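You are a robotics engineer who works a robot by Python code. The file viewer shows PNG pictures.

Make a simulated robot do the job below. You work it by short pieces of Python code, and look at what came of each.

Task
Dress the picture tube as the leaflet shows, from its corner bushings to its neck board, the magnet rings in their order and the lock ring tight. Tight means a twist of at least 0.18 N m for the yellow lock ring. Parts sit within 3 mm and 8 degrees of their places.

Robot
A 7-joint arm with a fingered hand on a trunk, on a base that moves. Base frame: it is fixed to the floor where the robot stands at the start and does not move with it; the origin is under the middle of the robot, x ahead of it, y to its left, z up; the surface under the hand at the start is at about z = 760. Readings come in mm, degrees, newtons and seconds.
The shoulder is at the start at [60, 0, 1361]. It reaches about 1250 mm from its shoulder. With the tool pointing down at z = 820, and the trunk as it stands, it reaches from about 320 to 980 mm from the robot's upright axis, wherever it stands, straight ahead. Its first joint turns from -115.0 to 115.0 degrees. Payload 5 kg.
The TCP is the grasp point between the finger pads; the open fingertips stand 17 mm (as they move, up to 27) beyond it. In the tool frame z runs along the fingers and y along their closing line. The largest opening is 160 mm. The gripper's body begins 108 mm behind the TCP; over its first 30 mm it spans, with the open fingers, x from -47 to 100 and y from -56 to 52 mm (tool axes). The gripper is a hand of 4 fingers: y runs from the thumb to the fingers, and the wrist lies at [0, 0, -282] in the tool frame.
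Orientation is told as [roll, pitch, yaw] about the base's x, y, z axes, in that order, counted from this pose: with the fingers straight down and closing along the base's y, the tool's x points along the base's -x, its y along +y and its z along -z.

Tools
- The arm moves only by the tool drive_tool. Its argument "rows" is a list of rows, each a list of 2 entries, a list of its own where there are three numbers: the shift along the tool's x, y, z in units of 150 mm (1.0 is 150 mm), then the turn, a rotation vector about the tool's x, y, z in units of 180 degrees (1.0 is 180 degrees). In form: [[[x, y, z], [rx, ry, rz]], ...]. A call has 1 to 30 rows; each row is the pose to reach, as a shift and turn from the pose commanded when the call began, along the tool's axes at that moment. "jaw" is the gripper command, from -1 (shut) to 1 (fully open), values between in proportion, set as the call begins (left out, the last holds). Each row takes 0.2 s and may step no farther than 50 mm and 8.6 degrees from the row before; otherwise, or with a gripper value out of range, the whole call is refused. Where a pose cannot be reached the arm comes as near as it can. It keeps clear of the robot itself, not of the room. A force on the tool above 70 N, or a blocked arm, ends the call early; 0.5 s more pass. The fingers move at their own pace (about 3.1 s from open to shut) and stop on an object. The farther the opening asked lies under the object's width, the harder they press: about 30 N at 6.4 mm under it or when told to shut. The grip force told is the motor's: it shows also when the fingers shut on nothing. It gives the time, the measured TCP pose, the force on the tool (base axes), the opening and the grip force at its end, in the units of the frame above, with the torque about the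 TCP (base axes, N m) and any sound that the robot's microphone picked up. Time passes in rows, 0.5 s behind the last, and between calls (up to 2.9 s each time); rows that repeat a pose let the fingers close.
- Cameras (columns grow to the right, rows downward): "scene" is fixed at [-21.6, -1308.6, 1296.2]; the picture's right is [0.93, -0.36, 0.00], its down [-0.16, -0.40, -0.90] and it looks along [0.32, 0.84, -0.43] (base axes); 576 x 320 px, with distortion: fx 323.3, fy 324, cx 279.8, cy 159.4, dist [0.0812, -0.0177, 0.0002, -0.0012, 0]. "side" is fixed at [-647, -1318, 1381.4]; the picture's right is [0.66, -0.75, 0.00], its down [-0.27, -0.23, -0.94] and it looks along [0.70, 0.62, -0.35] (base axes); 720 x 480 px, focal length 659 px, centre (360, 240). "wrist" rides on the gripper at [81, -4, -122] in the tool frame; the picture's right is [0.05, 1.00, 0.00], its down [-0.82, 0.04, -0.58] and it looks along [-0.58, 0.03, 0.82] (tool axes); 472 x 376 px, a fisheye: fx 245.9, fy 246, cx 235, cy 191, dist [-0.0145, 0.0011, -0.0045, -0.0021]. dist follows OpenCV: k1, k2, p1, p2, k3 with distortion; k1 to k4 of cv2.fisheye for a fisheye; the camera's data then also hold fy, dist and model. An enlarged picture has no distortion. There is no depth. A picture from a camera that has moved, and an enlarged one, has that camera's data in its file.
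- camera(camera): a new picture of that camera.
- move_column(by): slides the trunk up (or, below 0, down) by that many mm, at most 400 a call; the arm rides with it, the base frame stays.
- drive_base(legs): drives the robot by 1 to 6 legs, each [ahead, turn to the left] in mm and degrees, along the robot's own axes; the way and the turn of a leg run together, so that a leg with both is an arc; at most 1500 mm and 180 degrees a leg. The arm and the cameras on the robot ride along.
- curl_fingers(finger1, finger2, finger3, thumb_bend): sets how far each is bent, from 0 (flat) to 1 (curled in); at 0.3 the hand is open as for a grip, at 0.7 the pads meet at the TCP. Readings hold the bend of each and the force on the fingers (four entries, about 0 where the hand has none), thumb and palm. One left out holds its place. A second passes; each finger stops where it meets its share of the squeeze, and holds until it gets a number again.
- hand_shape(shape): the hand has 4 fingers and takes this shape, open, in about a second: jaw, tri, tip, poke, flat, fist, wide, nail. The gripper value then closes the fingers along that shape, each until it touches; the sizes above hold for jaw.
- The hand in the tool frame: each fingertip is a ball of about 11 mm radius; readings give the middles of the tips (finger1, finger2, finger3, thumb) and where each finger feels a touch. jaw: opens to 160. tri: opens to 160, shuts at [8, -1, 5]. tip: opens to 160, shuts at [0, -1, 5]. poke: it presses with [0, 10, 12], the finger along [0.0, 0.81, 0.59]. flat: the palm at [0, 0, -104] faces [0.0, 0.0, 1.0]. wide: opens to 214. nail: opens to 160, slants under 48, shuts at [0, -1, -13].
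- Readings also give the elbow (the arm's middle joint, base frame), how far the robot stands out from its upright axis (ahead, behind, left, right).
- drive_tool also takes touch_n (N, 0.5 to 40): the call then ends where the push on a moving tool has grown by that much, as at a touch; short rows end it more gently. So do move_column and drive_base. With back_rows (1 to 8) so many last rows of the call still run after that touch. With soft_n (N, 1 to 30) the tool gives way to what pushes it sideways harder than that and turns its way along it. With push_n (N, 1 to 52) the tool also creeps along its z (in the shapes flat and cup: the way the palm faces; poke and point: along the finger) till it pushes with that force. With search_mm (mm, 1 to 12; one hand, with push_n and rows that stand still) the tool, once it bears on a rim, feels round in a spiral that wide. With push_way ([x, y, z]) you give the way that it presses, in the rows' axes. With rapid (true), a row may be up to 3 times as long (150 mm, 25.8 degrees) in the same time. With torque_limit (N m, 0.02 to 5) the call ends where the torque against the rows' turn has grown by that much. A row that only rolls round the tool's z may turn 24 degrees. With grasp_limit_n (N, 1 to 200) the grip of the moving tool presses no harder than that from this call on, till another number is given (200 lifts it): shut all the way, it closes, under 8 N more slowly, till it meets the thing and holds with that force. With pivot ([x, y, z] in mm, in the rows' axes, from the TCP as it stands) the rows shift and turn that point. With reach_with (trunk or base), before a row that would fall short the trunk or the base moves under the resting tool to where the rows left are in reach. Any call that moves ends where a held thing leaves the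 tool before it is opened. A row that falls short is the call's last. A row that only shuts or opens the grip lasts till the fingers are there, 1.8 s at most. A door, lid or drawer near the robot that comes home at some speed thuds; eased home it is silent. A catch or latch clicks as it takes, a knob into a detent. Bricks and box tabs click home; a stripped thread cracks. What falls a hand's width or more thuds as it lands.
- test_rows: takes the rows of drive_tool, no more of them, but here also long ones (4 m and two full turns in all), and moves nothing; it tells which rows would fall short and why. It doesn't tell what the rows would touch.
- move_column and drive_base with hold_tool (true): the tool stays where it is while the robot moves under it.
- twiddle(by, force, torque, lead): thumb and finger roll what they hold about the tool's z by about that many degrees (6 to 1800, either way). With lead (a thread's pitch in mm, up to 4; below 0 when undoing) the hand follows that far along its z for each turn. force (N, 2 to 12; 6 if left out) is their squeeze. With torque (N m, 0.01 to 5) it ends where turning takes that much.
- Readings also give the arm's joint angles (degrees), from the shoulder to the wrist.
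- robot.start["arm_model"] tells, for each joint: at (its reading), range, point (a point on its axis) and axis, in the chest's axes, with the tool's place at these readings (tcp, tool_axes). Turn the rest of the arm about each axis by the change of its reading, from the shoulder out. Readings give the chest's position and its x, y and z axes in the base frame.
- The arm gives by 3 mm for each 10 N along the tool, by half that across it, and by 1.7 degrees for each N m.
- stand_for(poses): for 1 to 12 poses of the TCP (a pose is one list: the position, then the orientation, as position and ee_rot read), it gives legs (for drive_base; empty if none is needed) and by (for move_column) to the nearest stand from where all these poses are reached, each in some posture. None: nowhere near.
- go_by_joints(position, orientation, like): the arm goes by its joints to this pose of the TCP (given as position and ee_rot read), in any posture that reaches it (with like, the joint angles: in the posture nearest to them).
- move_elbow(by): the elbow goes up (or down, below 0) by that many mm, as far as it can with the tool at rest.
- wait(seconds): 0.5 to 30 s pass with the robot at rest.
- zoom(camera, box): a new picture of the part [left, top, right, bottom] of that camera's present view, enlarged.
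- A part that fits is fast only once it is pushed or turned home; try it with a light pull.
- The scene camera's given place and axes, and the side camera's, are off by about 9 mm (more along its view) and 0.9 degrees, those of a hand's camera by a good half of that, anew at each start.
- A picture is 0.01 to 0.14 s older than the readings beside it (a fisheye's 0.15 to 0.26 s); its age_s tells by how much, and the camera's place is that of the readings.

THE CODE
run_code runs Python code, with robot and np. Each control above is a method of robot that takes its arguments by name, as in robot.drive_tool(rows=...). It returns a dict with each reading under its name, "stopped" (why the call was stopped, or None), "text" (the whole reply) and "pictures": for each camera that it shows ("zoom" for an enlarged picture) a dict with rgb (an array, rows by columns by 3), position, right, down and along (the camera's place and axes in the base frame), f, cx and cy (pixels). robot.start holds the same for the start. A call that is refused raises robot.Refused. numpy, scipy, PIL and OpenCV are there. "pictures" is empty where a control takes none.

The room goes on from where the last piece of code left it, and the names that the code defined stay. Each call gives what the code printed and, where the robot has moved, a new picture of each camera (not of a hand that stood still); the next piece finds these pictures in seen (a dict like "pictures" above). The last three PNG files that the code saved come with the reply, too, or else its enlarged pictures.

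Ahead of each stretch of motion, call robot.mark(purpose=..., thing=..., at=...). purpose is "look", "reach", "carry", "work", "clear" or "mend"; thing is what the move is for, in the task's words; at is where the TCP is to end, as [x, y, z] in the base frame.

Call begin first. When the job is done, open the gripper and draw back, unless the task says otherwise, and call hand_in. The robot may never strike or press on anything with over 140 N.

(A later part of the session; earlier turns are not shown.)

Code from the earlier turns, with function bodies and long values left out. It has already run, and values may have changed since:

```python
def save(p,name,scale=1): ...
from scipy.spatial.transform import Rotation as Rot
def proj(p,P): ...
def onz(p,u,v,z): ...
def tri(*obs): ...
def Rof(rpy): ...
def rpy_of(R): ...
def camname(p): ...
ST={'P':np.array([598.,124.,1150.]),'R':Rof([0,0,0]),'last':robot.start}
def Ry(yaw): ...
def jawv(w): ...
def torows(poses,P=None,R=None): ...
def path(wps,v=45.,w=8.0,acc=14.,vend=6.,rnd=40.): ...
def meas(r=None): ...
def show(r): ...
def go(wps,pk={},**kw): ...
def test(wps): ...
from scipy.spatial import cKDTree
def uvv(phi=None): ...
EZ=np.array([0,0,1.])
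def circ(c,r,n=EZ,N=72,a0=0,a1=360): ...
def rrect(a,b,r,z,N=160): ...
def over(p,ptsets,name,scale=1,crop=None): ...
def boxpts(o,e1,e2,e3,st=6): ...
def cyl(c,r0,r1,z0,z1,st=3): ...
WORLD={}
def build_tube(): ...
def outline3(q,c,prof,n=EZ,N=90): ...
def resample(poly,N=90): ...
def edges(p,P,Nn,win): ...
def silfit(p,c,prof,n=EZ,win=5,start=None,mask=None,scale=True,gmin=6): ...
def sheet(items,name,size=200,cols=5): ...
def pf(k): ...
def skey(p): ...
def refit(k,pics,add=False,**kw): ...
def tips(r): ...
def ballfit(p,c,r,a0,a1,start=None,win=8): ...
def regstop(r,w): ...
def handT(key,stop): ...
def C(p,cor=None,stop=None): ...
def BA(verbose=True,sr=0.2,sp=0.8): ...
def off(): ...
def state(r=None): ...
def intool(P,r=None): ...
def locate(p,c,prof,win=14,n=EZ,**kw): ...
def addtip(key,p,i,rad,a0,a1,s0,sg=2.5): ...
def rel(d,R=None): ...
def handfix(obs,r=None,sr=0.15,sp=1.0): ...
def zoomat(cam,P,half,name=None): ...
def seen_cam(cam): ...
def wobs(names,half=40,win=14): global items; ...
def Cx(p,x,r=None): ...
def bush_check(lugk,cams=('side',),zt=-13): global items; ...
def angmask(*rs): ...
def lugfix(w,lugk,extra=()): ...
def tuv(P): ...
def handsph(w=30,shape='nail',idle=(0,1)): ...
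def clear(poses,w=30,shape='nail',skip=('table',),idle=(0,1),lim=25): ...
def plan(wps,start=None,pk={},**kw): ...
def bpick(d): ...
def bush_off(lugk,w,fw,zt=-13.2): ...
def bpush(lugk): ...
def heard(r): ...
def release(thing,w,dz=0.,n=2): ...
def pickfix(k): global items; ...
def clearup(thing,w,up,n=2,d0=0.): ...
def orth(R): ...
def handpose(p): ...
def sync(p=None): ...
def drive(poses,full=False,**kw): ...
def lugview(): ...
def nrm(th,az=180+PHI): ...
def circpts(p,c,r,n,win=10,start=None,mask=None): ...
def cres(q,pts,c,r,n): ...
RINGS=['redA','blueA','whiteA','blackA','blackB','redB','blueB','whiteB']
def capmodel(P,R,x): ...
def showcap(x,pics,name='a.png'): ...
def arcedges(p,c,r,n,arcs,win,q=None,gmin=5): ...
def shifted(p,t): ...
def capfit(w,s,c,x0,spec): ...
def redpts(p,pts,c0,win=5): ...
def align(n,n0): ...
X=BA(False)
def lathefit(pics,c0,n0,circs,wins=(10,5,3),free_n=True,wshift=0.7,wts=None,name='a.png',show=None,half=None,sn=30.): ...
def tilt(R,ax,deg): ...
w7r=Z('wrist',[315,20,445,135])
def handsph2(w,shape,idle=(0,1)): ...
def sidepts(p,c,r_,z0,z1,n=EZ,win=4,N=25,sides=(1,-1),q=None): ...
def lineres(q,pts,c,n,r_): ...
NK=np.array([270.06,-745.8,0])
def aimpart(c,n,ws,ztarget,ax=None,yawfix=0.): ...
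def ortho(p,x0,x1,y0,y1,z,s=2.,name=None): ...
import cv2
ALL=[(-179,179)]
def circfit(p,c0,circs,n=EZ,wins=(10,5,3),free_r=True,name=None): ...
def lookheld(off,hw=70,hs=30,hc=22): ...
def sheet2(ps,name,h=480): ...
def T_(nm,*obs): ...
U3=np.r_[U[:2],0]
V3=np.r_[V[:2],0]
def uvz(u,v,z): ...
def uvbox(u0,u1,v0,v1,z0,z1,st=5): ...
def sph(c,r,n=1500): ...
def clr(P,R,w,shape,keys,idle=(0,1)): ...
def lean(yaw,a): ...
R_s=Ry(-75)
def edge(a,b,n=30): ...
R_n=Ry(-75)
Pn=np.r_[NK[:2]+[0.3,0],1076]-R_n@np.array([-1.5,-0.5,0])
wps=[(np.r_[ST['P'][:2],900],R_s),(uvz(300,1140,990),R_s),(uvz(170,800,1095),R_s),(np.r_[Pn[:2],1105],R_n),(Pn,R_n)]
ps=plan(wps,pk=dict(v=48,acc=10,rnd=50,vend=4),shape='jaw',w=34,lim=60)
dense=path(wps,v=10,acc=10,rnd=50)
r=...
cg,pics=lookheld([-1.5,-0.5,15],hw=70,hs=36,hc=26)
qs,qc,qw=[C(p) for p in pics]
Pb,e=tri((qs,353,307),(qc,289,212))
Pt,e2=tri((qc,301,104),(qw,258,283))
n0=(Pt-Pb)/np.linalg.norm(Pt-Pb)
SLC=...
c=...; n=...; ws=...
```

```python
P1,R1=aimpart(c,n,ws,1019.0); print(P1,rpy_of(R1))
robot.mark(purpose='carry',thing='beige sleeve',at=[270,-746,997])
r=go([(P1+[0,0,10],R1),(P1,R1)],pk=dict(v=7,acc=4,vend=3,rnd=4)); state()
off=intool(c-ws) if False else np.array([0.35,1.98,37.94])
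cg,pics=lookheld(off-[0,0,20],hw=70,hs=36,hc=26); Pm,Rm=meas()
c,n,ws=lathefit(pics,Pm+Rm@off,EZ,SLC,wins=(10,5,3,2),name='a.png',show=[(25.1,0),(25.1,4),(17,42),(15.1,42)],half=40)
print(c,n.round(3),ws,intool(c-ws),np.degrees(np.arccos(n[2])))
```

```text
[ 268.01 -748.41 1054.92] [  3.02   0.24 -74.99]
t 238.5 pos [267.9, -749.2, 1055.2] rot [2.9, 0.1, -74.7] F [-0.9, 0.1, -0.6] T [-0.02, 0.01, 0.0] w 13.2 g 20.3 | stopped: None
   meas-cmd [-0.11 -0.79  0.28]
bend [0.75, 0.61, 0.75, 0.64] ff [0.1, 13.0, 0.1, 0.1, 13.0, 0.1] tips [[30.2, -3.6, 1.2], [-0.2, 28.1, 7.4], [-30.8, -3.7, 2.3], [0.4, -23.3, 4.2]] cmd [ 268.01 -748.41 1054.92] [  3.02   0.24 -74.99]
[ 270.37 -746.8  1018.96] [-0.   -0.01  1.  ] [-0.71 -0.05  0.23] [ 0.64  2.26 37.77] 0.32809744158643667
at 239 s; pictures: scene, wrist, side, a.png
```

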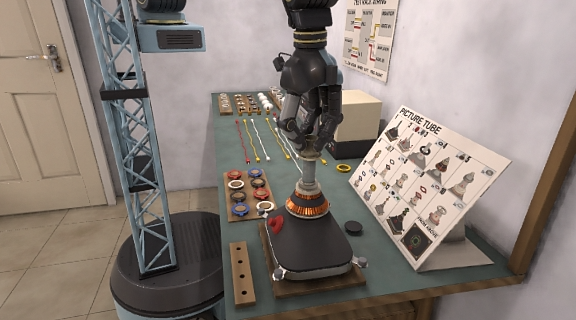

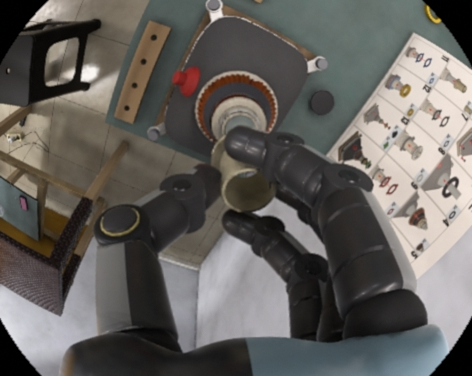

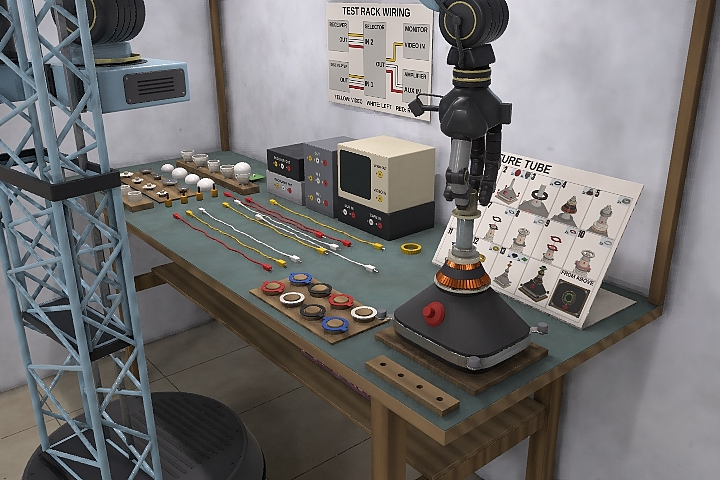

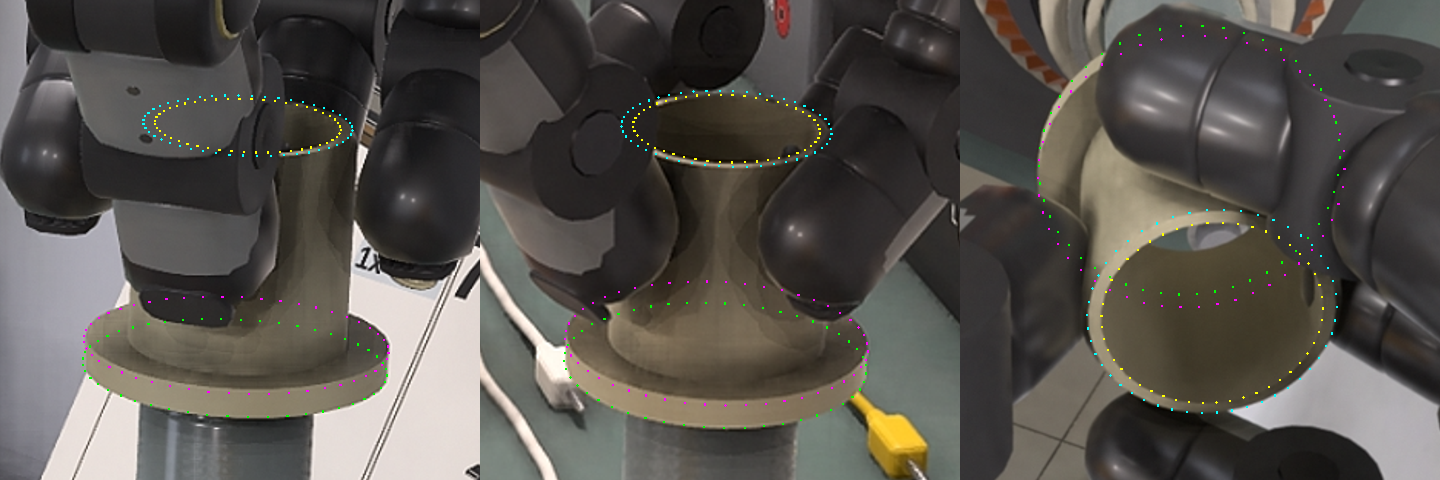

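```python
P1=ST['P']+np.array([-0.2,0.9,0]); R1=ST['R']
dz=[2,4,6,9,13,18,23,28,33,38,43,48,52,55,57.5,59.5,61,62.5,64]
ps=[(P1+[0.008*d_,0,-d_],R1) for d_ in dz]
r=drive(ps,touch_n=6,grasp_limit_n=16); state()
cg,pics=lookheld(off-[0,0,20],hw=70,hs=36,hc=26); Pm,Rm=meas()
c,n,ws=lathefit(pics,Pm+Rm@off,EZ,SLC,wins=(10,5,3,2),name='a.png',show=[(25.1,0),(25.1,4),(17,42),(15.1,42)],half=45)
print(c,n.round(3),ws,intool(c-ws),np.degrees(np.arccos(n[2])))
```

```text
t 242.7 pos [266.4, -747.3, 995.9] rot [2.8, 0.1, -74.9] F [0.7, 3.5, 1.5] T [0.04, 0.06, -0.04] w 11.1 g 16.0 | stopped: stopped in row 19: the force on the tool changed by as much as was asked; the commanded pose now lies on the row's line, as far along as the tool got
['heard: snap']
   meas-cmd [-1.88  0.21 -0.02]
bend [0.74, 0.61, 0.74, 0.65] ff [0.0, 13.7, 0.1, 0.0, 11.9, 0.0] tips [[30.1, -2.3, 2.5], [-0.2, 28.1, 7.4], [-30.5, -2.0, 3.4], [0.4, -23.3, 4.2]] cmd [ 268.28 -747.51  995.92] [  3.02   0.24 -74.99]
[ 271.12 -745.12  960.42] [-0.02 -0.01  1.  ] [ 0.19  0.08 -0.1 ] [ 1.49  2.85 37.66] 1.2461241425337193
at 243 s; pictures: scene, wrist, side, a.png
```

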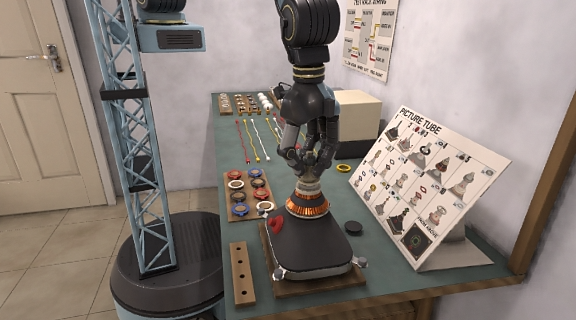

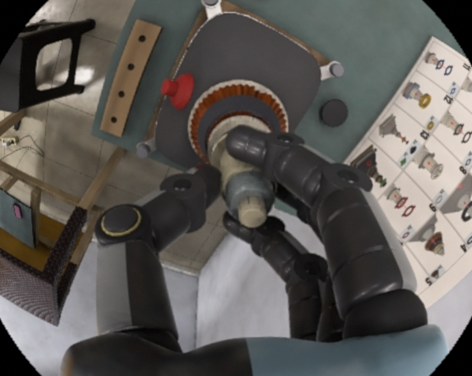

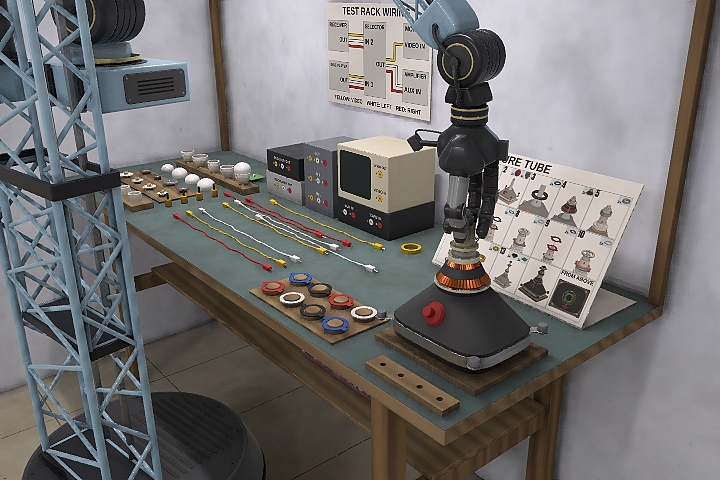

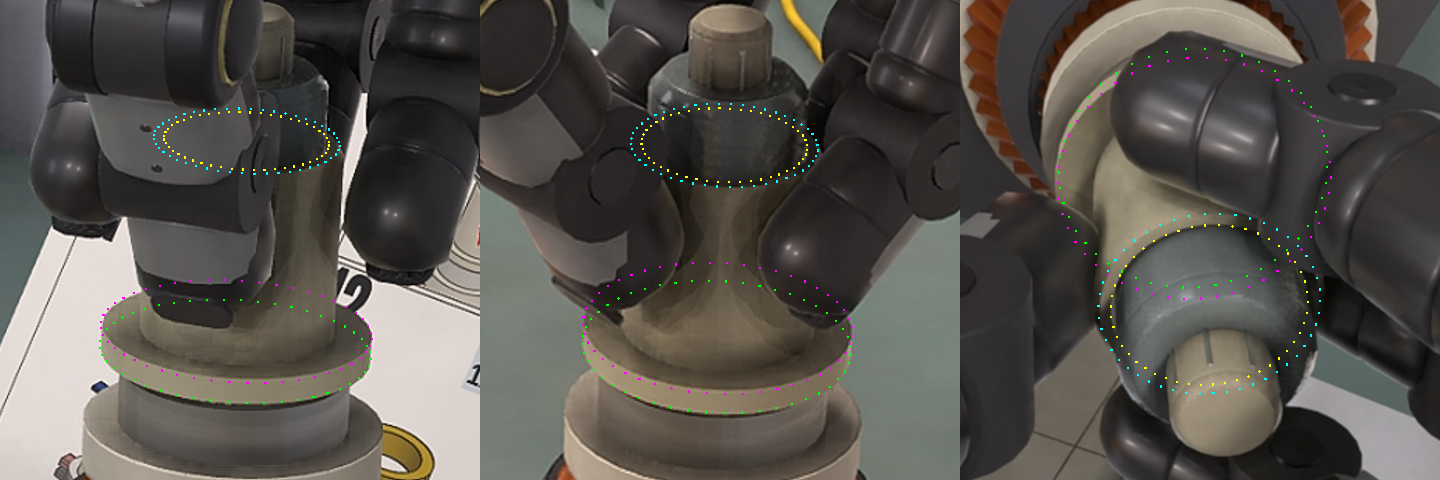

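```python
srb=zoomat('side',[218,-430,775],45,'a.png'); crb=zoomat('scene',[218,-430,775],36,'b.png'); save(w7r,'c.png')
print(RINGS); print({k:v for k,v in X.items()})
```

```text
['redA', 'blueA', 'whiteA', 'blackA', 'blackB', 'redB', 'blueB', 'whiteB']
{'b0': array([ 118.09, -689.42,  782.82]), 'b1': array([ 110.93, -733.75,  782.89]), 'b2': array([ 103.64, -777.98,  782.82]), 'b3': array([  96.27, -822.34,  782.86]), 'anodecap': array([ 144.79, -628.62,  782.58]), 'lug--': array([ 162.88, -841.35,  810.86]), 'lug-+': array([ 199.6 , -619.31,  811.  ]), 'button': array([ 199.35, -733.63,  853.43]), 'redA': array([ 200.9 , -313.46,  780.24]), 'blueA': array([ 271.95, -325.23,  780.23]), 'whiteA': array([ 188.83, -386.28,  780.22]), 'blackA': array([ 259.18, -398.74,  779.92]), 'blackB': array([ 175.58, -460.26,  780.04]), 'redB': array([ 247.66, -471.  ,  780.23]), 'blueB': array([ 164.53, -532.24,  780.19]), 'whiteB': array([ 235.51, -543.94,  780.2 ]), 'rubber': array([ 359.74, -477.  ,  768.55]), 'clamp': array([ 457.14, -503.15,  771.03]), 'plate--': array([ 151.02, -853.48,  777.2 ]), 'plate-+': array([ 194.23, -606.66,  772.56]), 'board--': array([ 122.4 , -563.02,  764.66]), 'necktop': array([ 269.78, -746.08, 1027.42]), 'yellow': array([ 594.15, -392.06,  772.23]), 'leafBL': array([ 560.47, -480.34,  764.99]), 'leafTL': array([ 700.71, -514.62, 1026.86]), 'leafTR': array([ 620.06, -921.29, 1026.86]), 'leafBR': array([ 480.69, -888.06,  765.  ]), 'lug+-': array([ 342.82, -871.13,  810.93]), 'yoke': array([ 716.  , -412.63,  826.26]), 'monTopFront': array([ 657.78, -265.23,  963.92]), 'monTopBack': array([ 769.35, -335.87,  988.26]), 'lug++': array([ 380.04, -649.15,  810.84]), 'blackcap': array([ 429.07, -711.14,  774.89]), 'board': array([768.8 , 417.35, 774.6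 ])}
at 243 s; pictures: a.png, b.png, c.png
```

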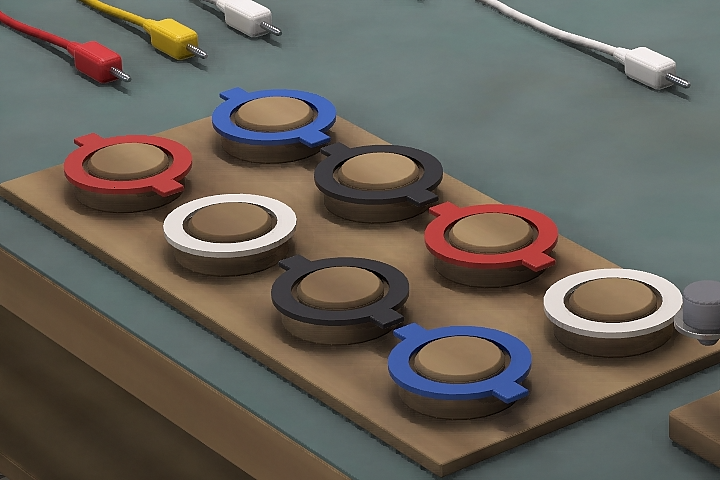

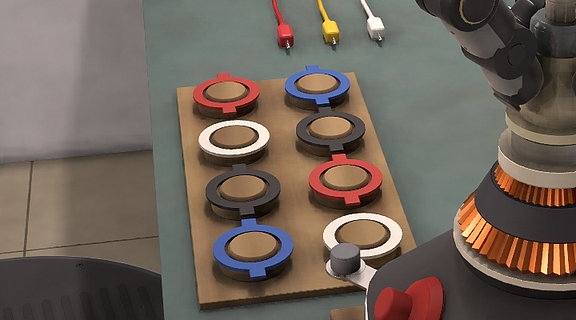

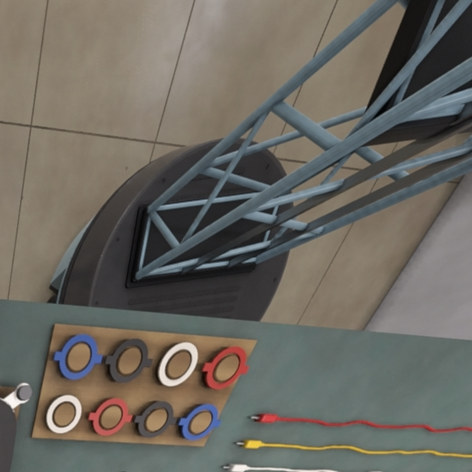

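```python
pz=zoomat('side',X['blueB'],14); pz2=zoomat('scene',X['blueB'],14)
c,n,_=lathefit([pz,pz2],X['blueB'],EZ,[(0,26,0,[(60,200),(250,370)]),(1,26,0,[(-60,60),(120,240)]),(0,18.5,0,[(0,180)]),(1,18.5,0,[(0,180)])],free_n=False,name='a.png',show=[(26,0),(18.5,0),(26,-3),(22,-3),(22,-16)],half=38)
print(c)
print(circfit(pz,c,[(26,0,[(60,200),(250,370)]),(18.5,0,[(0,180)])]))
save(pz,'b.png')
pz=zoomat('side',X['whiteA'],14,'c.png')
WORLD['sleeve']=np.vstack([cyl([270.9,-745.5],25.1,25.1,960,964),cyl([270.5,-745.6],18,18,964,1001.5)])
def ringpts(nm,full=True):
    c=X[nm]; out=[cyl(c,22,22,764,777),cyl(c,16,16,777,781.5)]
    if full:
        out.append(cyl(c,26,26,777,780.2))
        if 'white' not in nm: out.append(boxpts(np.r_[c[:2],777]-5*U3-36*V3,10*U3,72*V3,3*EZ,st=2))
    return np.vstack(out)
for nm in RINGS: WORLD['r_'+nm]=ringpts(nm)
for nm in RINGS:
    for yaw in (-54.4,-144.4,-234.4):
        R_=Ry(yaw); P=np.r_[X[nm][:2],778.6]-R_@np.array([0,-1,5.5])
        ks=[k for k in WORLD if k not in('table','ringboard','r_'+nm)]
        o=clr(P,R_,62,'tip',ks); print(nm,yaw,{k:v for k,v in o.items() if v<15})
```

```text
[ 165.23 -531.67  778.22]
(array([ 165.27, -531.55,  778.22]), [np.float64(25.96), np.float64(18.54)])
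redA -54.4 {'r_blueA': 4.8, 'r_whiteA': 14.4}
redA -144.4 {'r_blueA': 4.8, 'r_whiteA': 11.3, 'r_blackA': -8.1, 'r_redB': 8.2}
redA -234.4 {'r_blueA': 12.9, 'r_whiteA': 11.2}
blueA -54.4 {'r_redA': 12.9, 'r_blackA': 13.4}
blueA -144.4 {'r_redA': 12.9, 'r_blackA': 11.5}
blueA -234.4 {'r_redA': 4.8, 'r_whiteA': -7.1, 'r_blackA': 10.5, 'r_blackB': 8.4}
whiteA -54.4 {'r_redA': 11.2, 'r_blueA': -7.1, 'r_blackA': 5.6, 'r_blackB': 13.2}
whiteA -144.4 {'r_redA': 13.8, 'r_blackA': 4.7, 'r_blackB': 11.7, 'r_redB': -7.5, 'r_whiteB': 11.8}
whiteA -234.4 {'r_redA': 13.8, 'r_blackA': 12.9, 'r_blackB': 10.0}
blackA -54.4 {'r_blueA': 10.5, 'r_whiteA': 12.9, 'r_redB': 14.0}
blackA -144.4 {'r_blueA': 14.6, 'r_whiteA': 12.0, 'r_redB': 11.0}
blackA -234.4 {'r_blueA': 13.4, 'r_whiteA': 12.6, 'r_blackB': -7.2, 'r_redB': 11.7, 'r_blueB': 8.2}
blackB -54.4 {'r_blueA': 8.4, 'r_whiteA': 10.0, 'r_blackA': -7.2, 'r_redB': 3.6, 'r_blueB': 14.1}
blackB -144.4 {'r_redB': 4.9, 'r_blueB': 10.7, 'r_whiteB': -6.2}
blackB -234.4 {'r_whiteA': 14.9, 'r_redB': 12.9, 'r_blueB': 12.2}
redB -54.4 {'r_blackA': 11.7, 'r_blackB': 12.9, 'r_whiteB': 14.4}
redB -144.4 {'r_blackA': 13.2, 'r_blackB': 14.3, 'r_whiteB': 11.3}
redB -234.4 {'r_blackA': 14.0, 'r_blackB': 3.6, 'r_blueB': -7.2, 'r_whiteB': 11.1}
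blueB -54.4 {'r_blackA': 8.2, 'r_blackB': 12.2, 'r_redB': -7.2, 'r_whiteB': 11.7}
blueB -144.4 {'funnel': -8.0, 'plate': -5.2, 'lug-+': -9.5, 'r_blackB': 12.7, 'r_whiteB': 11.8}
blueB -234.4 {'r_blackB': 14.1, 'r_whiteB': 12.7}
whiteB -54.4 {'r_redB': 11.1, 'r_blueB': 12.7}
whiteB -144.4 {'funnel': -11.9, 'plate': -5.2, 'r_redB': 13.9, 'r_blueB': 12.9}
whiteB -234.4 {'plate': 4.5, 'lug-+': -8.4, 'r_redB': 13.7, 'r_blueB': 4.8}
at 243 s; pictures: a.png, b.png, c.png
```

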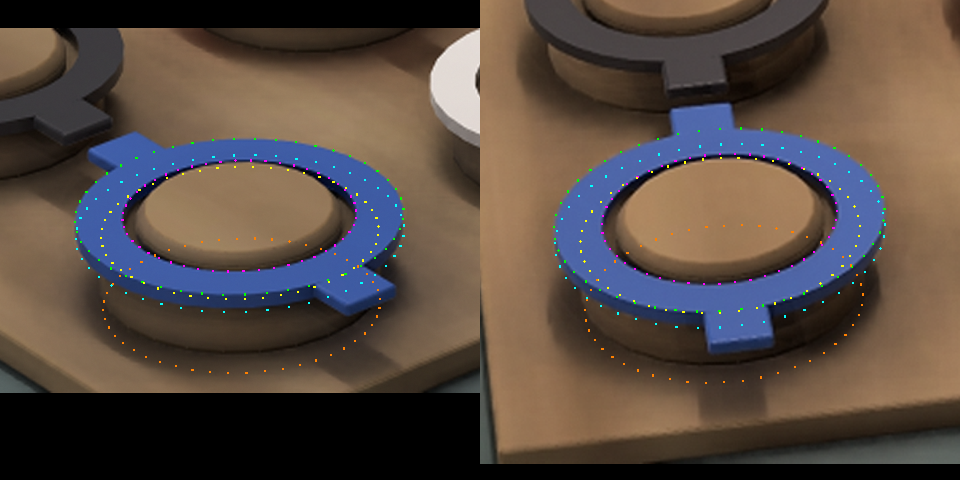

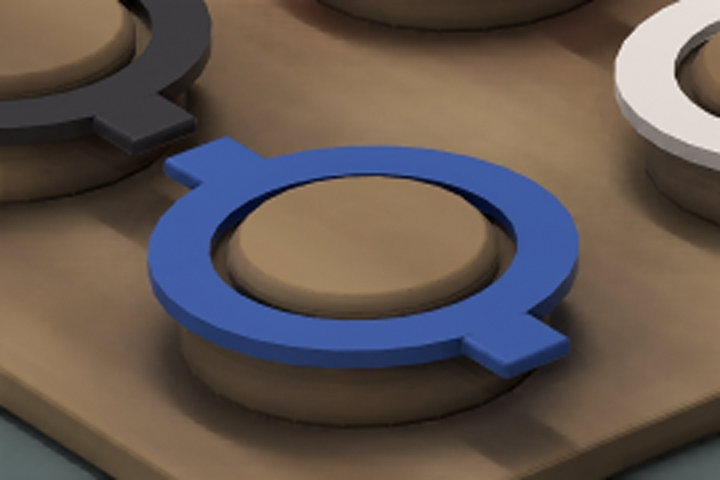

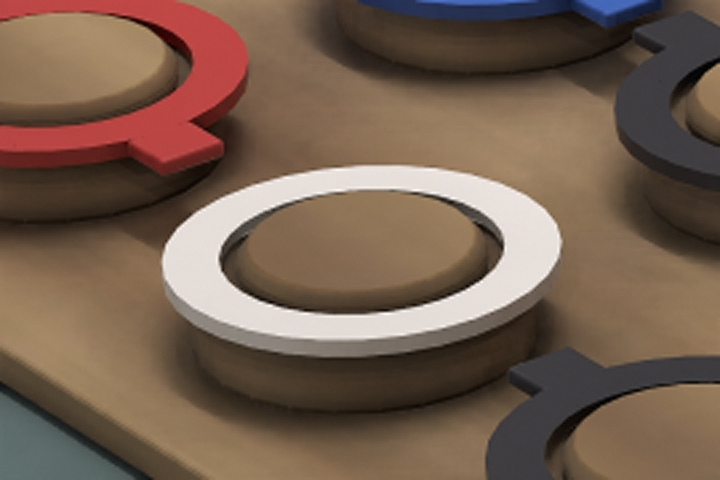

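```python
for nm in RINGS: X[nm]=np.r_[X[nm][:2]+[0.5,0.4],778.2]
R_=Ry(-144.4); tg=np.r_[X['blackA'][:2],850]+R_[:,1]*1.0
robot.mark(purpose='clear',thing='beige sleeve',at=[270,-746,1062])
g=(ST['P']+[0.5,0.5,0.5],ST['R'])
sv=ST['P'].copy(); ST['P']=g[0]; up=path([(np.r_[270,-746,1058],Ry(-75))],acc=8,vend=30); ST['P']=sv
r=drive([g]*3+up,jaw=jawv(66)); state()
if not r['stopped']:
    robot.mark(purpose='reach',thing='black magnet ring',at=tg.round().tolist())
    wps=[(np.array([268,-640,1075]),Ry(-88)),(np.r_[tg[:2]+[0,-20],930],Ry(-135)),(tg,R_)]
    ps=plan(wps,pk=dict(rnd=50),shape='jaw',w=66,lim=50)
    r=drive(ps)
    r=robot.hand_shape(shape='tip'); ST['last']=r; state()
sync(); w9=zoomat('wrist',X['blackA'],110,'a.png')
pns=zoomat('side',[270,-746,992],28,'b.png'); pnc=zoomat('scene',[270,-746,992],24,'c.png')
```

```text
t 246.9 pos [267.4, -748.7, 1059.7] rot [0.2, -0.2, -74.9] F [-0.9, 0.2, 0.0] T [0.04, -0.02, -0.02] w 66.4 g 0.0 | stopped: None
   meas-cmd [-2.6 -2.7  1.7]
bend [0.54, 0.53, 0.54, 0.53] ff [0.0, 0.0, 0.0, 0.0, 0.0, 0.0] tips [[30.2, 42.8, 5.8], [0.0, 44.2, 6.0], [-29.8, 43.0, 7.9], [0.2, -45.7, 3.7]] cmd [ 270. -746. 1058.] [  0.   0. -75.]
13 rows {'neck': (33.7, 0, [0.0, -46.0, 4.0]), 'sleeve': (47.6, 0, [0.0, -46.0, 4.0])}
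t 249.9 pos [260.0, -400.5, 852.4] rot [0.0, -0.2, -144.6] F [-0.2, 0.2, 0.7] T [-0.02, 0.03, 0.01] w 66.3 g 0.1 | stopped: None
   meas-cmd [-0.27 -1.35  2.4 ]
bend [0.05, 0.31, 0.06, 0.31] ff [0.0, 0.0, 0.0, 0.0, 0.1, 0.1] tips [[30.0, 121.0, -11.5], [-0.2, 89.6, 7.2], [-30.2, 119.3, -8.9], [0.3, -89.4, 6.5]] cmd [ 260.27 -399.15  850.  ] [   0.     0.  -144.4]
at 251 s; pictures: scene, wrist, side, a.png, b.png, c.png
```

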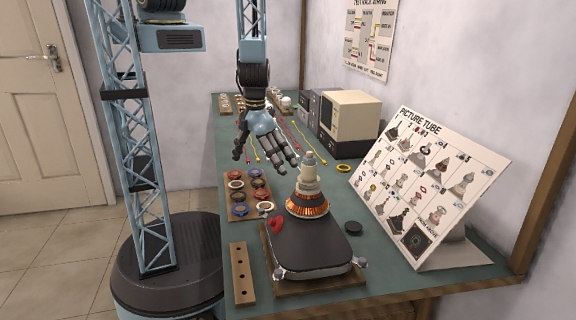

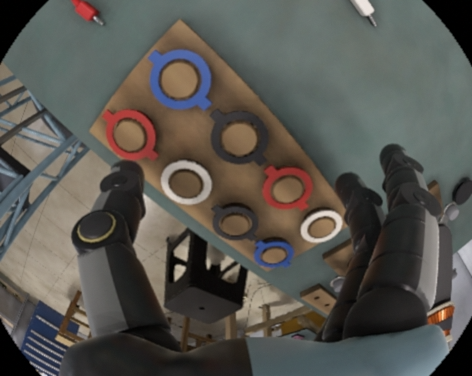

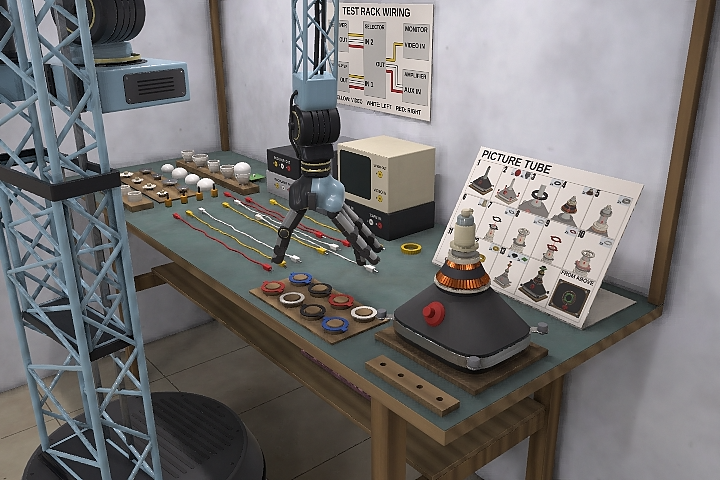

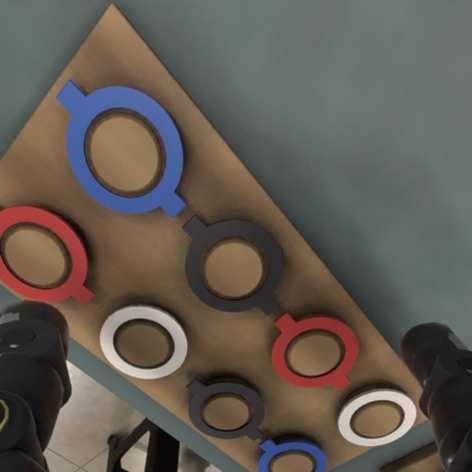

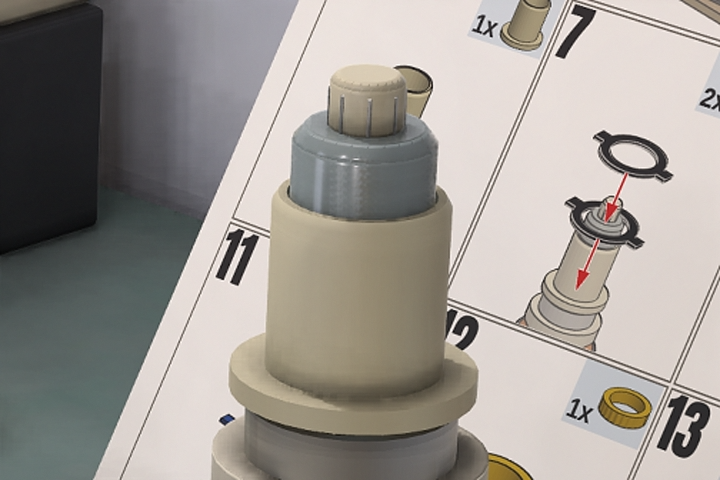

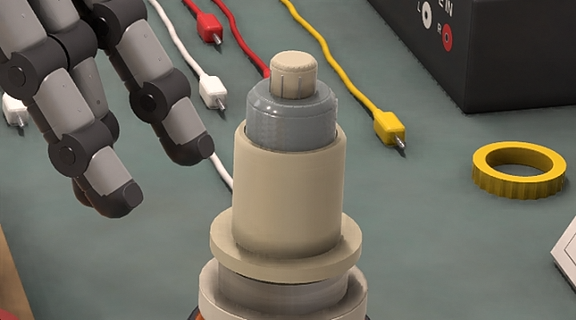

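```python
SLF=[(i,25.1,0,[(0,180)]) for i in (0,1)]+[(i,25.1,4,[(-30,210)]) for i in (0,1)]+[(i,17.9,dz,[(-12,12),(168,192)]) for i in (0,1) for dz in (14,22,30,36)]+[(i,15.2,42,[(30,150)]) for i in (0,1)]
c,n,_=lathefit([pns,pnc],[270.9,-745.5,960],EZ,SLF,wins=(6,3,2),name='a.png',show=[(25.1,0),(25.1,4),(17.9,20),(17.9,39),(15.2,42)],half=42)
print(c,n.round(4),c+n*42)
for p_ in (pns,): print(circfit(p_,c+n*25,[(17.9,0,[(-12,12),(168,192)])]))
RO=[(26,0,ALL),(18.5,0,ALL)]
def tabang(p,c,n=EZ,a0=None,q=None,rad=(29,34),name=None):
    """direction of the tabs (deg from V), from colour samples round the ring"""
    q=q or C(p); e1=U3-n*(U3@n); e1/=np.linalg.norm(e1); e2=np.cross(n,e1)
    th=np.arange(0,360,0.5); rs=np.linspace(*rad,6)
    def samp(rs):
        P=c+rs[:,None,None]*(np.cos(np.radians(th))[None,:,None]*e1+np.sin(np.radians(th))[None,:,None]*e2)
        uv=proj(q,P.reshape(-1,3)).astype(np.float32)
        return cv2.remap(p['rgb'],uv[:,0].reshape(len(rs),-1),uv[:,1].reshape(len(rs),-1),cv2.INTER_LINEAR).astype(float).mean(0)
    S=samp(rs); ref=samp(np.linspace(21,24,4)); out=[]
    for t0 in (90,270):
        best=None
        for t in np.arange(-25,25.1,0.5):
            d=(th-t0-t+180)%360-180; ins=S[np.abs(d)<7].mean(0)
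            e=np.linalg.norm(S-ins,axis=1); sc=e[(np.abs(d)>9.2)&(np.abs(d)<13)].mean()-e[np.abs(d)<8.8].mean()*1.5-0.3*np.linalg.norm(ins-ref[np.abs(d)<7].mean(0))
            if best is None or sc>best[0]: best=(round(sc,1),t)
        out.append(best)
    return out
for nm in ('blackA','blueA','redB','whiteA','blackB','redA'):
    p=zoomat('wrist',X[nm],45); cc,rr=circfit(p,X[nm],RO,wins=(12,6,3)); print(nm,cc,X[nm],rr,tabang(p,cc) if 'white' not in nm else '')
```

```text
[ 271.64 -744.72  960.36] [-0.03 -0.03  1.  ] [ 270.36 -745.83 1002.33]
(array([ 270.33, -745.93,  985.34]), [np.float64(18.12)])
blackA [ 260.64 -398.6   778.2 ] [ 259.68 -398.34  778.2 ] [np.float64(26.16), np.float64(18.68)] [(np.float64(35.3), np.float64(0.5)), (np.float64(28.6), np.float64(0.5))]
blueA [ 272.84 -324.93  778.2 ] [ 272.45 -324.83  778.2 ] [np.float64(26.16), np.float64(18.65)] [(np.float64(89.4), np.float64(0.0)), (np.float64(92.2), np.float64(0.0))]
redB [ 248.42 -472.16  778.2 ] [ 248.16 -470.6   778.2 ] [np.float64(26.13), np.float64(18.62)] [(np.float64(79.4), np.float64(-0.5)), (np.float64(53.3), np.float64(0.0))]
whiteA [ 189.15 -386.59  778.2 ] [ 189.33 -385.88  778.2 ] [np.float64(26.08), np.float64(18.57)] 
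blackB [ 176.96 -460.15  778.2 ] [ 176.08 -459.86  778.2 ] [np.float64(26.05), np.float64(18.55)] [(np.float64(34.2), np.float64(-0.5)), (np.float64(38.3), np.float64(0.0))]
redA [ 201.35 -313.12  778.2 ] [ 201.4  -313.06  778.2 ] [np.float64(26.11), np.float64(18.61)] [(np.float64(58.3), np.float64(0.0)), (np.float64(42.3), np.float64(0.0))]
at 251 s; pictures: a.png
```

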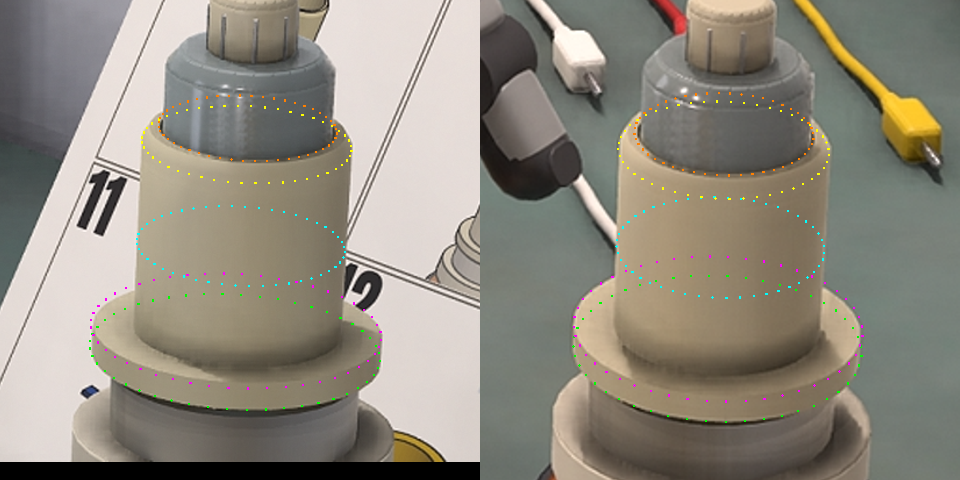

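```python
SV=np.array([270.4,-745.8])
def ringlook(nm,c0=None,hw=70,name='a.png'):
    sync(); c0=X[nm] if c0 is None else c0; p=zoomat('wrist',c0,hw,name)
    cc,rr=circfit(p,c0,[(26,0,[(30,150),(210,330)]),(18.5,0,ALL)],wins=(14,6,3)); print(nm,cc,np.round(rr,2),'in tool',intool(cc)); return cc,p
R_=Ry(-144.4); tg=np.array([260.4,-398.5,0])+R_[:,1]*1.0
robot.mark(purpose='reach',thing='black magnet ring',at=[*tg[:2].round(),784])
zs=[847,843,838,833,828,823,818,813,808,804,801]
r=drive([(np.r_[tg[:2],z],R_) for z in zs],jaw=jawv(62)); state()
cc,p=ringlook('blackA')
```

```text
t 253.5 pos [259.9, -401.1, 800.0] rot [0.0, -0.1, -144.5] F [0.1, -0.6, -0.2] T [0.03, 0.01, -0.01] w 62.3 g 0.1 | stopped: None
   meas-cmd [-1.08 -1.79 -1.  ]
bend [0.01, 0.55, 0.02, 0.54] ff [0.0, 0.0, 0.1, 0.0, 0.0, 0.1] tips [[30.4, 125.2, -15.5], [0.4, 40.8, 5.8], [-29.4, 123.5, -14.5], [0.4, -44.8, 3.6]] cmd [ 260.98 -399.31  801.  ] [   0.     0.  -144.4]
blackA [ 260.17 -396.72  778.2 ] [25.85 18.46] in tool [ 2.24 -1.88 21.33]
at 253 s; pictures: scene, wrist, side, a.png
```

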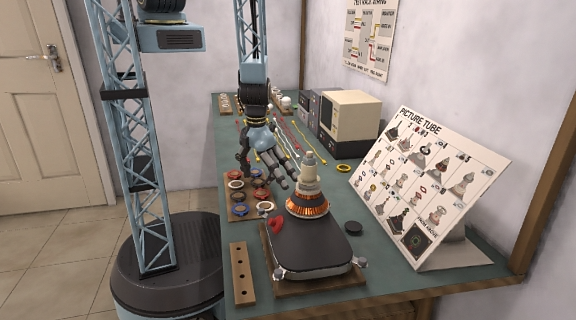

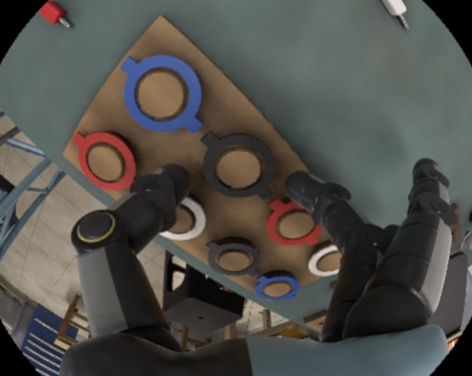

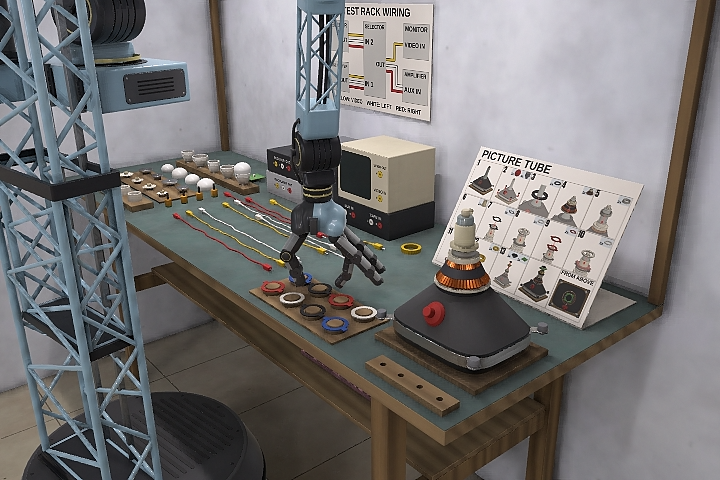

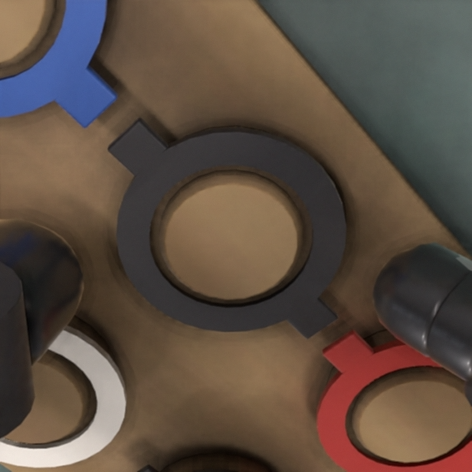

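```python
RW=[(0,26.05,0,[(30,150),(210,330)]),(0,18.55,0,ALL)]
def wfit(p,c0,n0=EZ,circs=RW,free_n=False,name=None,wins=(12,6,3),**kw):
    c,n,_=lathefit([p],c0,n0,circs,wins=wins,free_n=free_n,wshift=0.001,name=name,**kw); return c,n
c,_=wfit(p,cc); t=intool(c); print(c,t)
Pm,Rm=meas(); d=Rm@np.array([t[0],t[1]+2,0]); P0=ST['P']+np.r_[d[:2],0]
zt=ST['P'][2]-(t[2]+12.4-18.5); print('expected touch at cmd z',zt)
zs=zt+np.array([12,8,5,3,1.5,0,-1.2,-2.4,-3.6])
r=drive([(np.r_[P0[:2],z],R_) for z in zs],touch_n=2.0); state(); print(r['touch'])
sync(); p=zoomat('wrist',X['blackA'],70); c,_=wfit(p,c,name='a.png'); print(intool(c)); ps_=zoomat('side',X['blackA'],20,'b.png')
```

```text
[ 259.75 -397.08  777.25] [ 1.69 -1.83 22.28]
expected touch at cmd z 784.8159760333392
t 255.8 pos [262.1, -400.1, 784.3] rot [0.1, -0.1, -144.5] F [0.4, 0.6, 1.1] T [-0.03, -0.03, 0.01] w 63.3 g 0.0 | stopped: stopped in row 9: the force on the tool changed by as much as was asked; the commanded pose now lies on the row's line, as far along as the tool got
   meas-cmd [-0.36 -1.63  0.  ]
bend [0.01, 0.55, 0.02, 0.54] ff [0.1, 1.1, 0.1, 0.0, 0.1, 0.0] tips [[30.4, 125.2, -15.5], [0.4, 40.8, 5.8], [-30.2, 125.5, -15.2], [-0.4, -44.1, 4.0]] cmd [ 262.46 -398.47  784.3 ] [   0.     0.  -144.4]
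[None, [0.6, 40.8, 17.9], None, None]
[-0.29 -2.03  6.11]
at 256 s; pictures: scene, wrist, side, a.png, b.png
```

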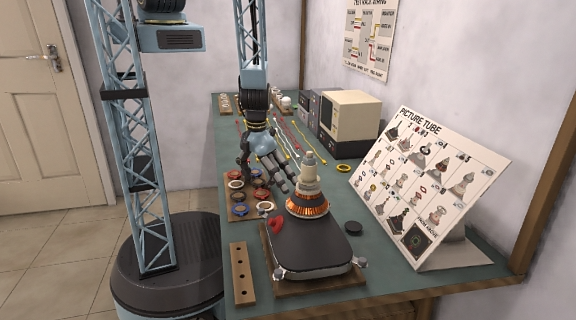

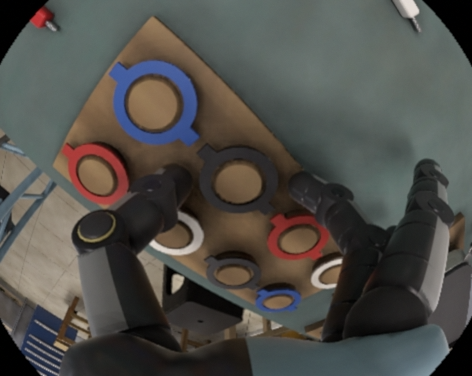

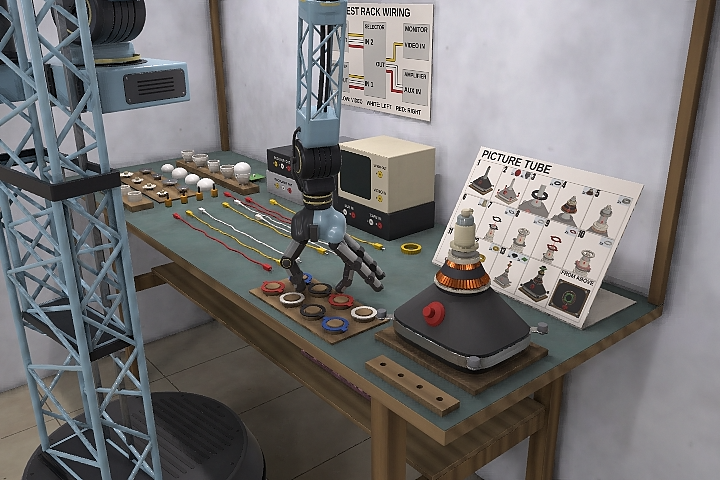

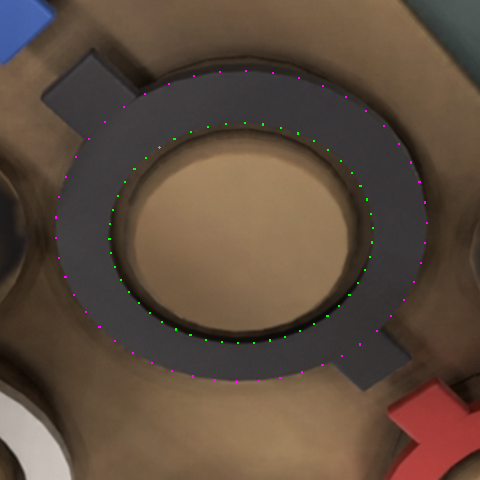

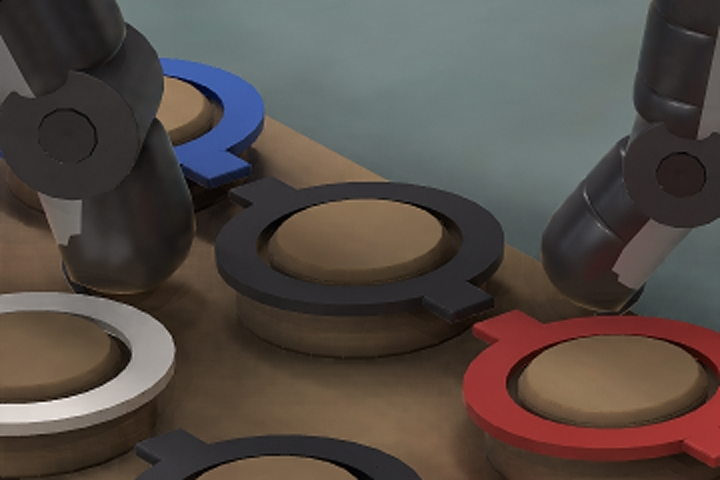

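```python
def Rg(yaw,a=-1.6): return Ry(yaw)@Rot.from_euler('x',a,degrees=True).as_matrix()
g=(ST['P']+[0,0,-1.2],Rg(-144.4))
r=drive([g]*6,jaw=-1,grasp_limit_n=6,push_n=2.5); state(); print(r['touch'])
sync(); p=zoomat('wrist',X['blackA'],70); c,n=wfit(p,c,name='a.png',free_n=True); print(intool(c),n); ps_=zoomat('side',X['blackA'],20,'b.png')
```

```text
t 257.5 pos [260.5, -398.3, 786.0] rot [1.3, 0.0, -144.5] F [-1.2, 0.4, 4.3] T [0.1, 0.09, -0.03] w 46.3 g 6.1 | stopped: None
['mean force: [-0.56, 1.05, 3.83]']
   meas-cmd [-1.94  0.14  1.78]
bend [0.12, 0.6, 0.14, 0.57] ff [0.0, 4.7, 0.0, 0.0, 7.4, 0.0] tips [[29.5, 112.7, -5.1], [0.6, 31.5, 6.2], [-30.3, 108.5, -2.1], [-0.6, -38.4, 3.1]] cmd [ 262.44 -398.44  784.22] [   1.6    0.  -144.4]
[None, [0.5, 22.0, 7.2], None, [-0.1, -33.6, 10.8]]
[-3.59 -3.11 11.72] [0.03 0.04 1.  ]
at 257 s; pictures: scene, wrist, side, a.png, b.png
```

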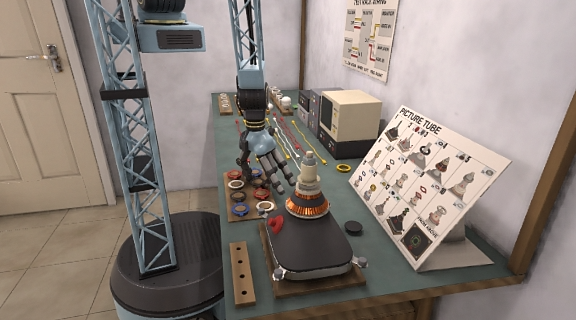

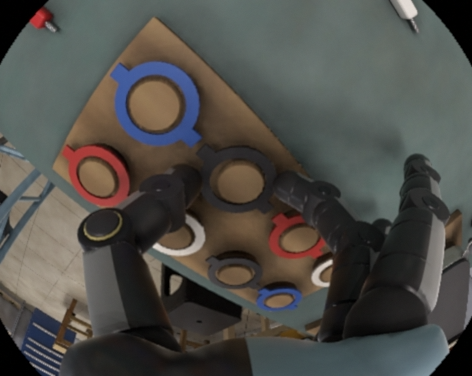

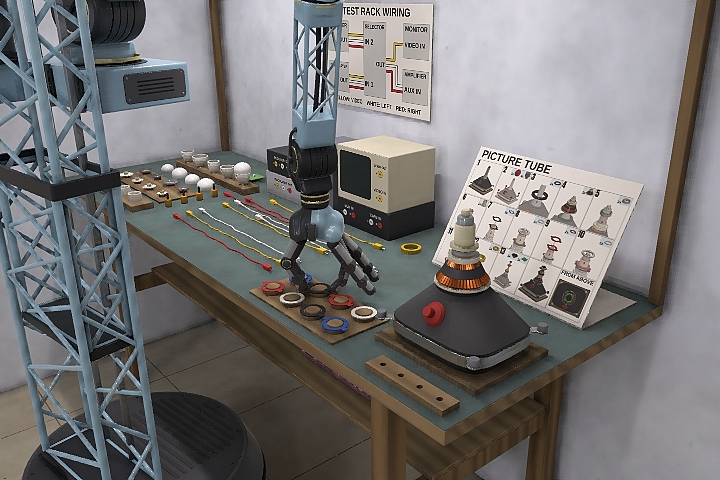

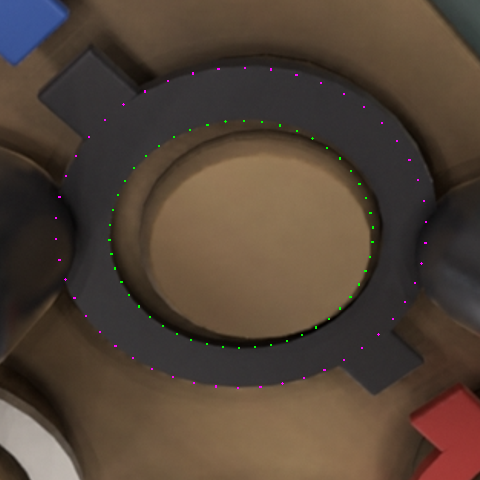

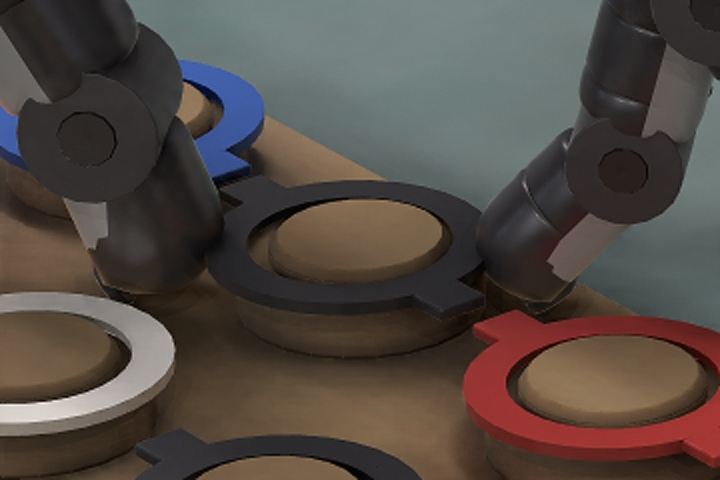

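```python
robot.mark(purpose='carry',thing='black magnet ring',at=[270,-746,972])
P0=ST['P'].copy()
r=drive([(P0+[0,0,z],ST['R']) for z in (3,7,13,21)]); state(); print(r['touch'])
RW2=[(0,26.05,0,[(35,145),(215,325)]),(0,18.55,0,[(200,340),(20,160)])]
def ringheld(off=(0,-3,7),name='a.png',SIDE=[(60,120),(240,300)]):
    cg,pics=lookheld(off,hw=70,hs=22,hc=20)
    circs=[(2,26.05,0,[(35,145),(215,325)]),(2,18.55,0,ALL),(0,18.55,0,ALL),(0,26.05,0,[(215,325)]),(0,26.05,-2.4,[(35,145)]),(1,18.55,0,ALL),(1,26.05,0,[(215,325)]),(1,26.05,-2.4,[(35,145)])]
    c,n,ws=lathefit(pics,cg,EZ,circs,wins=(14,8,4,2),name=name,show=[(26.05,0),(18.55,0),(26.05,-2.4)],half=40)
    print('ring',c,n.round(3),'ws',ws,'tool',intool(c-ws),'n tool',(meas()[1].T@n).round(3)); return c,n,ws,pics
c,n,ws,pics=ringheld()
```

```text
t 258.8 pos [261.6, -397.0, 807.3] rot [1.4, -0.1, -144.5] F [0.9, 0.0, -0.1] T [-0.02, 0.0, 0.02] w 46.1 g 5.9 | stopped: None
   meas-cmd [-0.84  1.44  2.08]
bend [0.23, 0.6, 0.16, 0.57] ff [0.0, 4.7, 0.0, 0.0, 4.8, 0.1] tips [[29.4, 98.4, 2.7], [0.6, 31.5, 6.2], [-29.7, 106.3, 0.3], [-0.6, -38.4, 3.1]] cmd [ 262.44 -398.44  805.22] [   1.6    0.  -144.4]
[None, [0.2, 22.4, 7.8], None, [-0.1, -27.7, 6.1]]
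ring [ 259.28 -395.76  799.18] [-0.  0.  1.] ws [0.7  0.76 0.01] tool [-0.63 -2.62  7.81] n tool [ 0.    0.02 -1.  ]
at 259 s; pictures: scene, wrist, side, a.png
```

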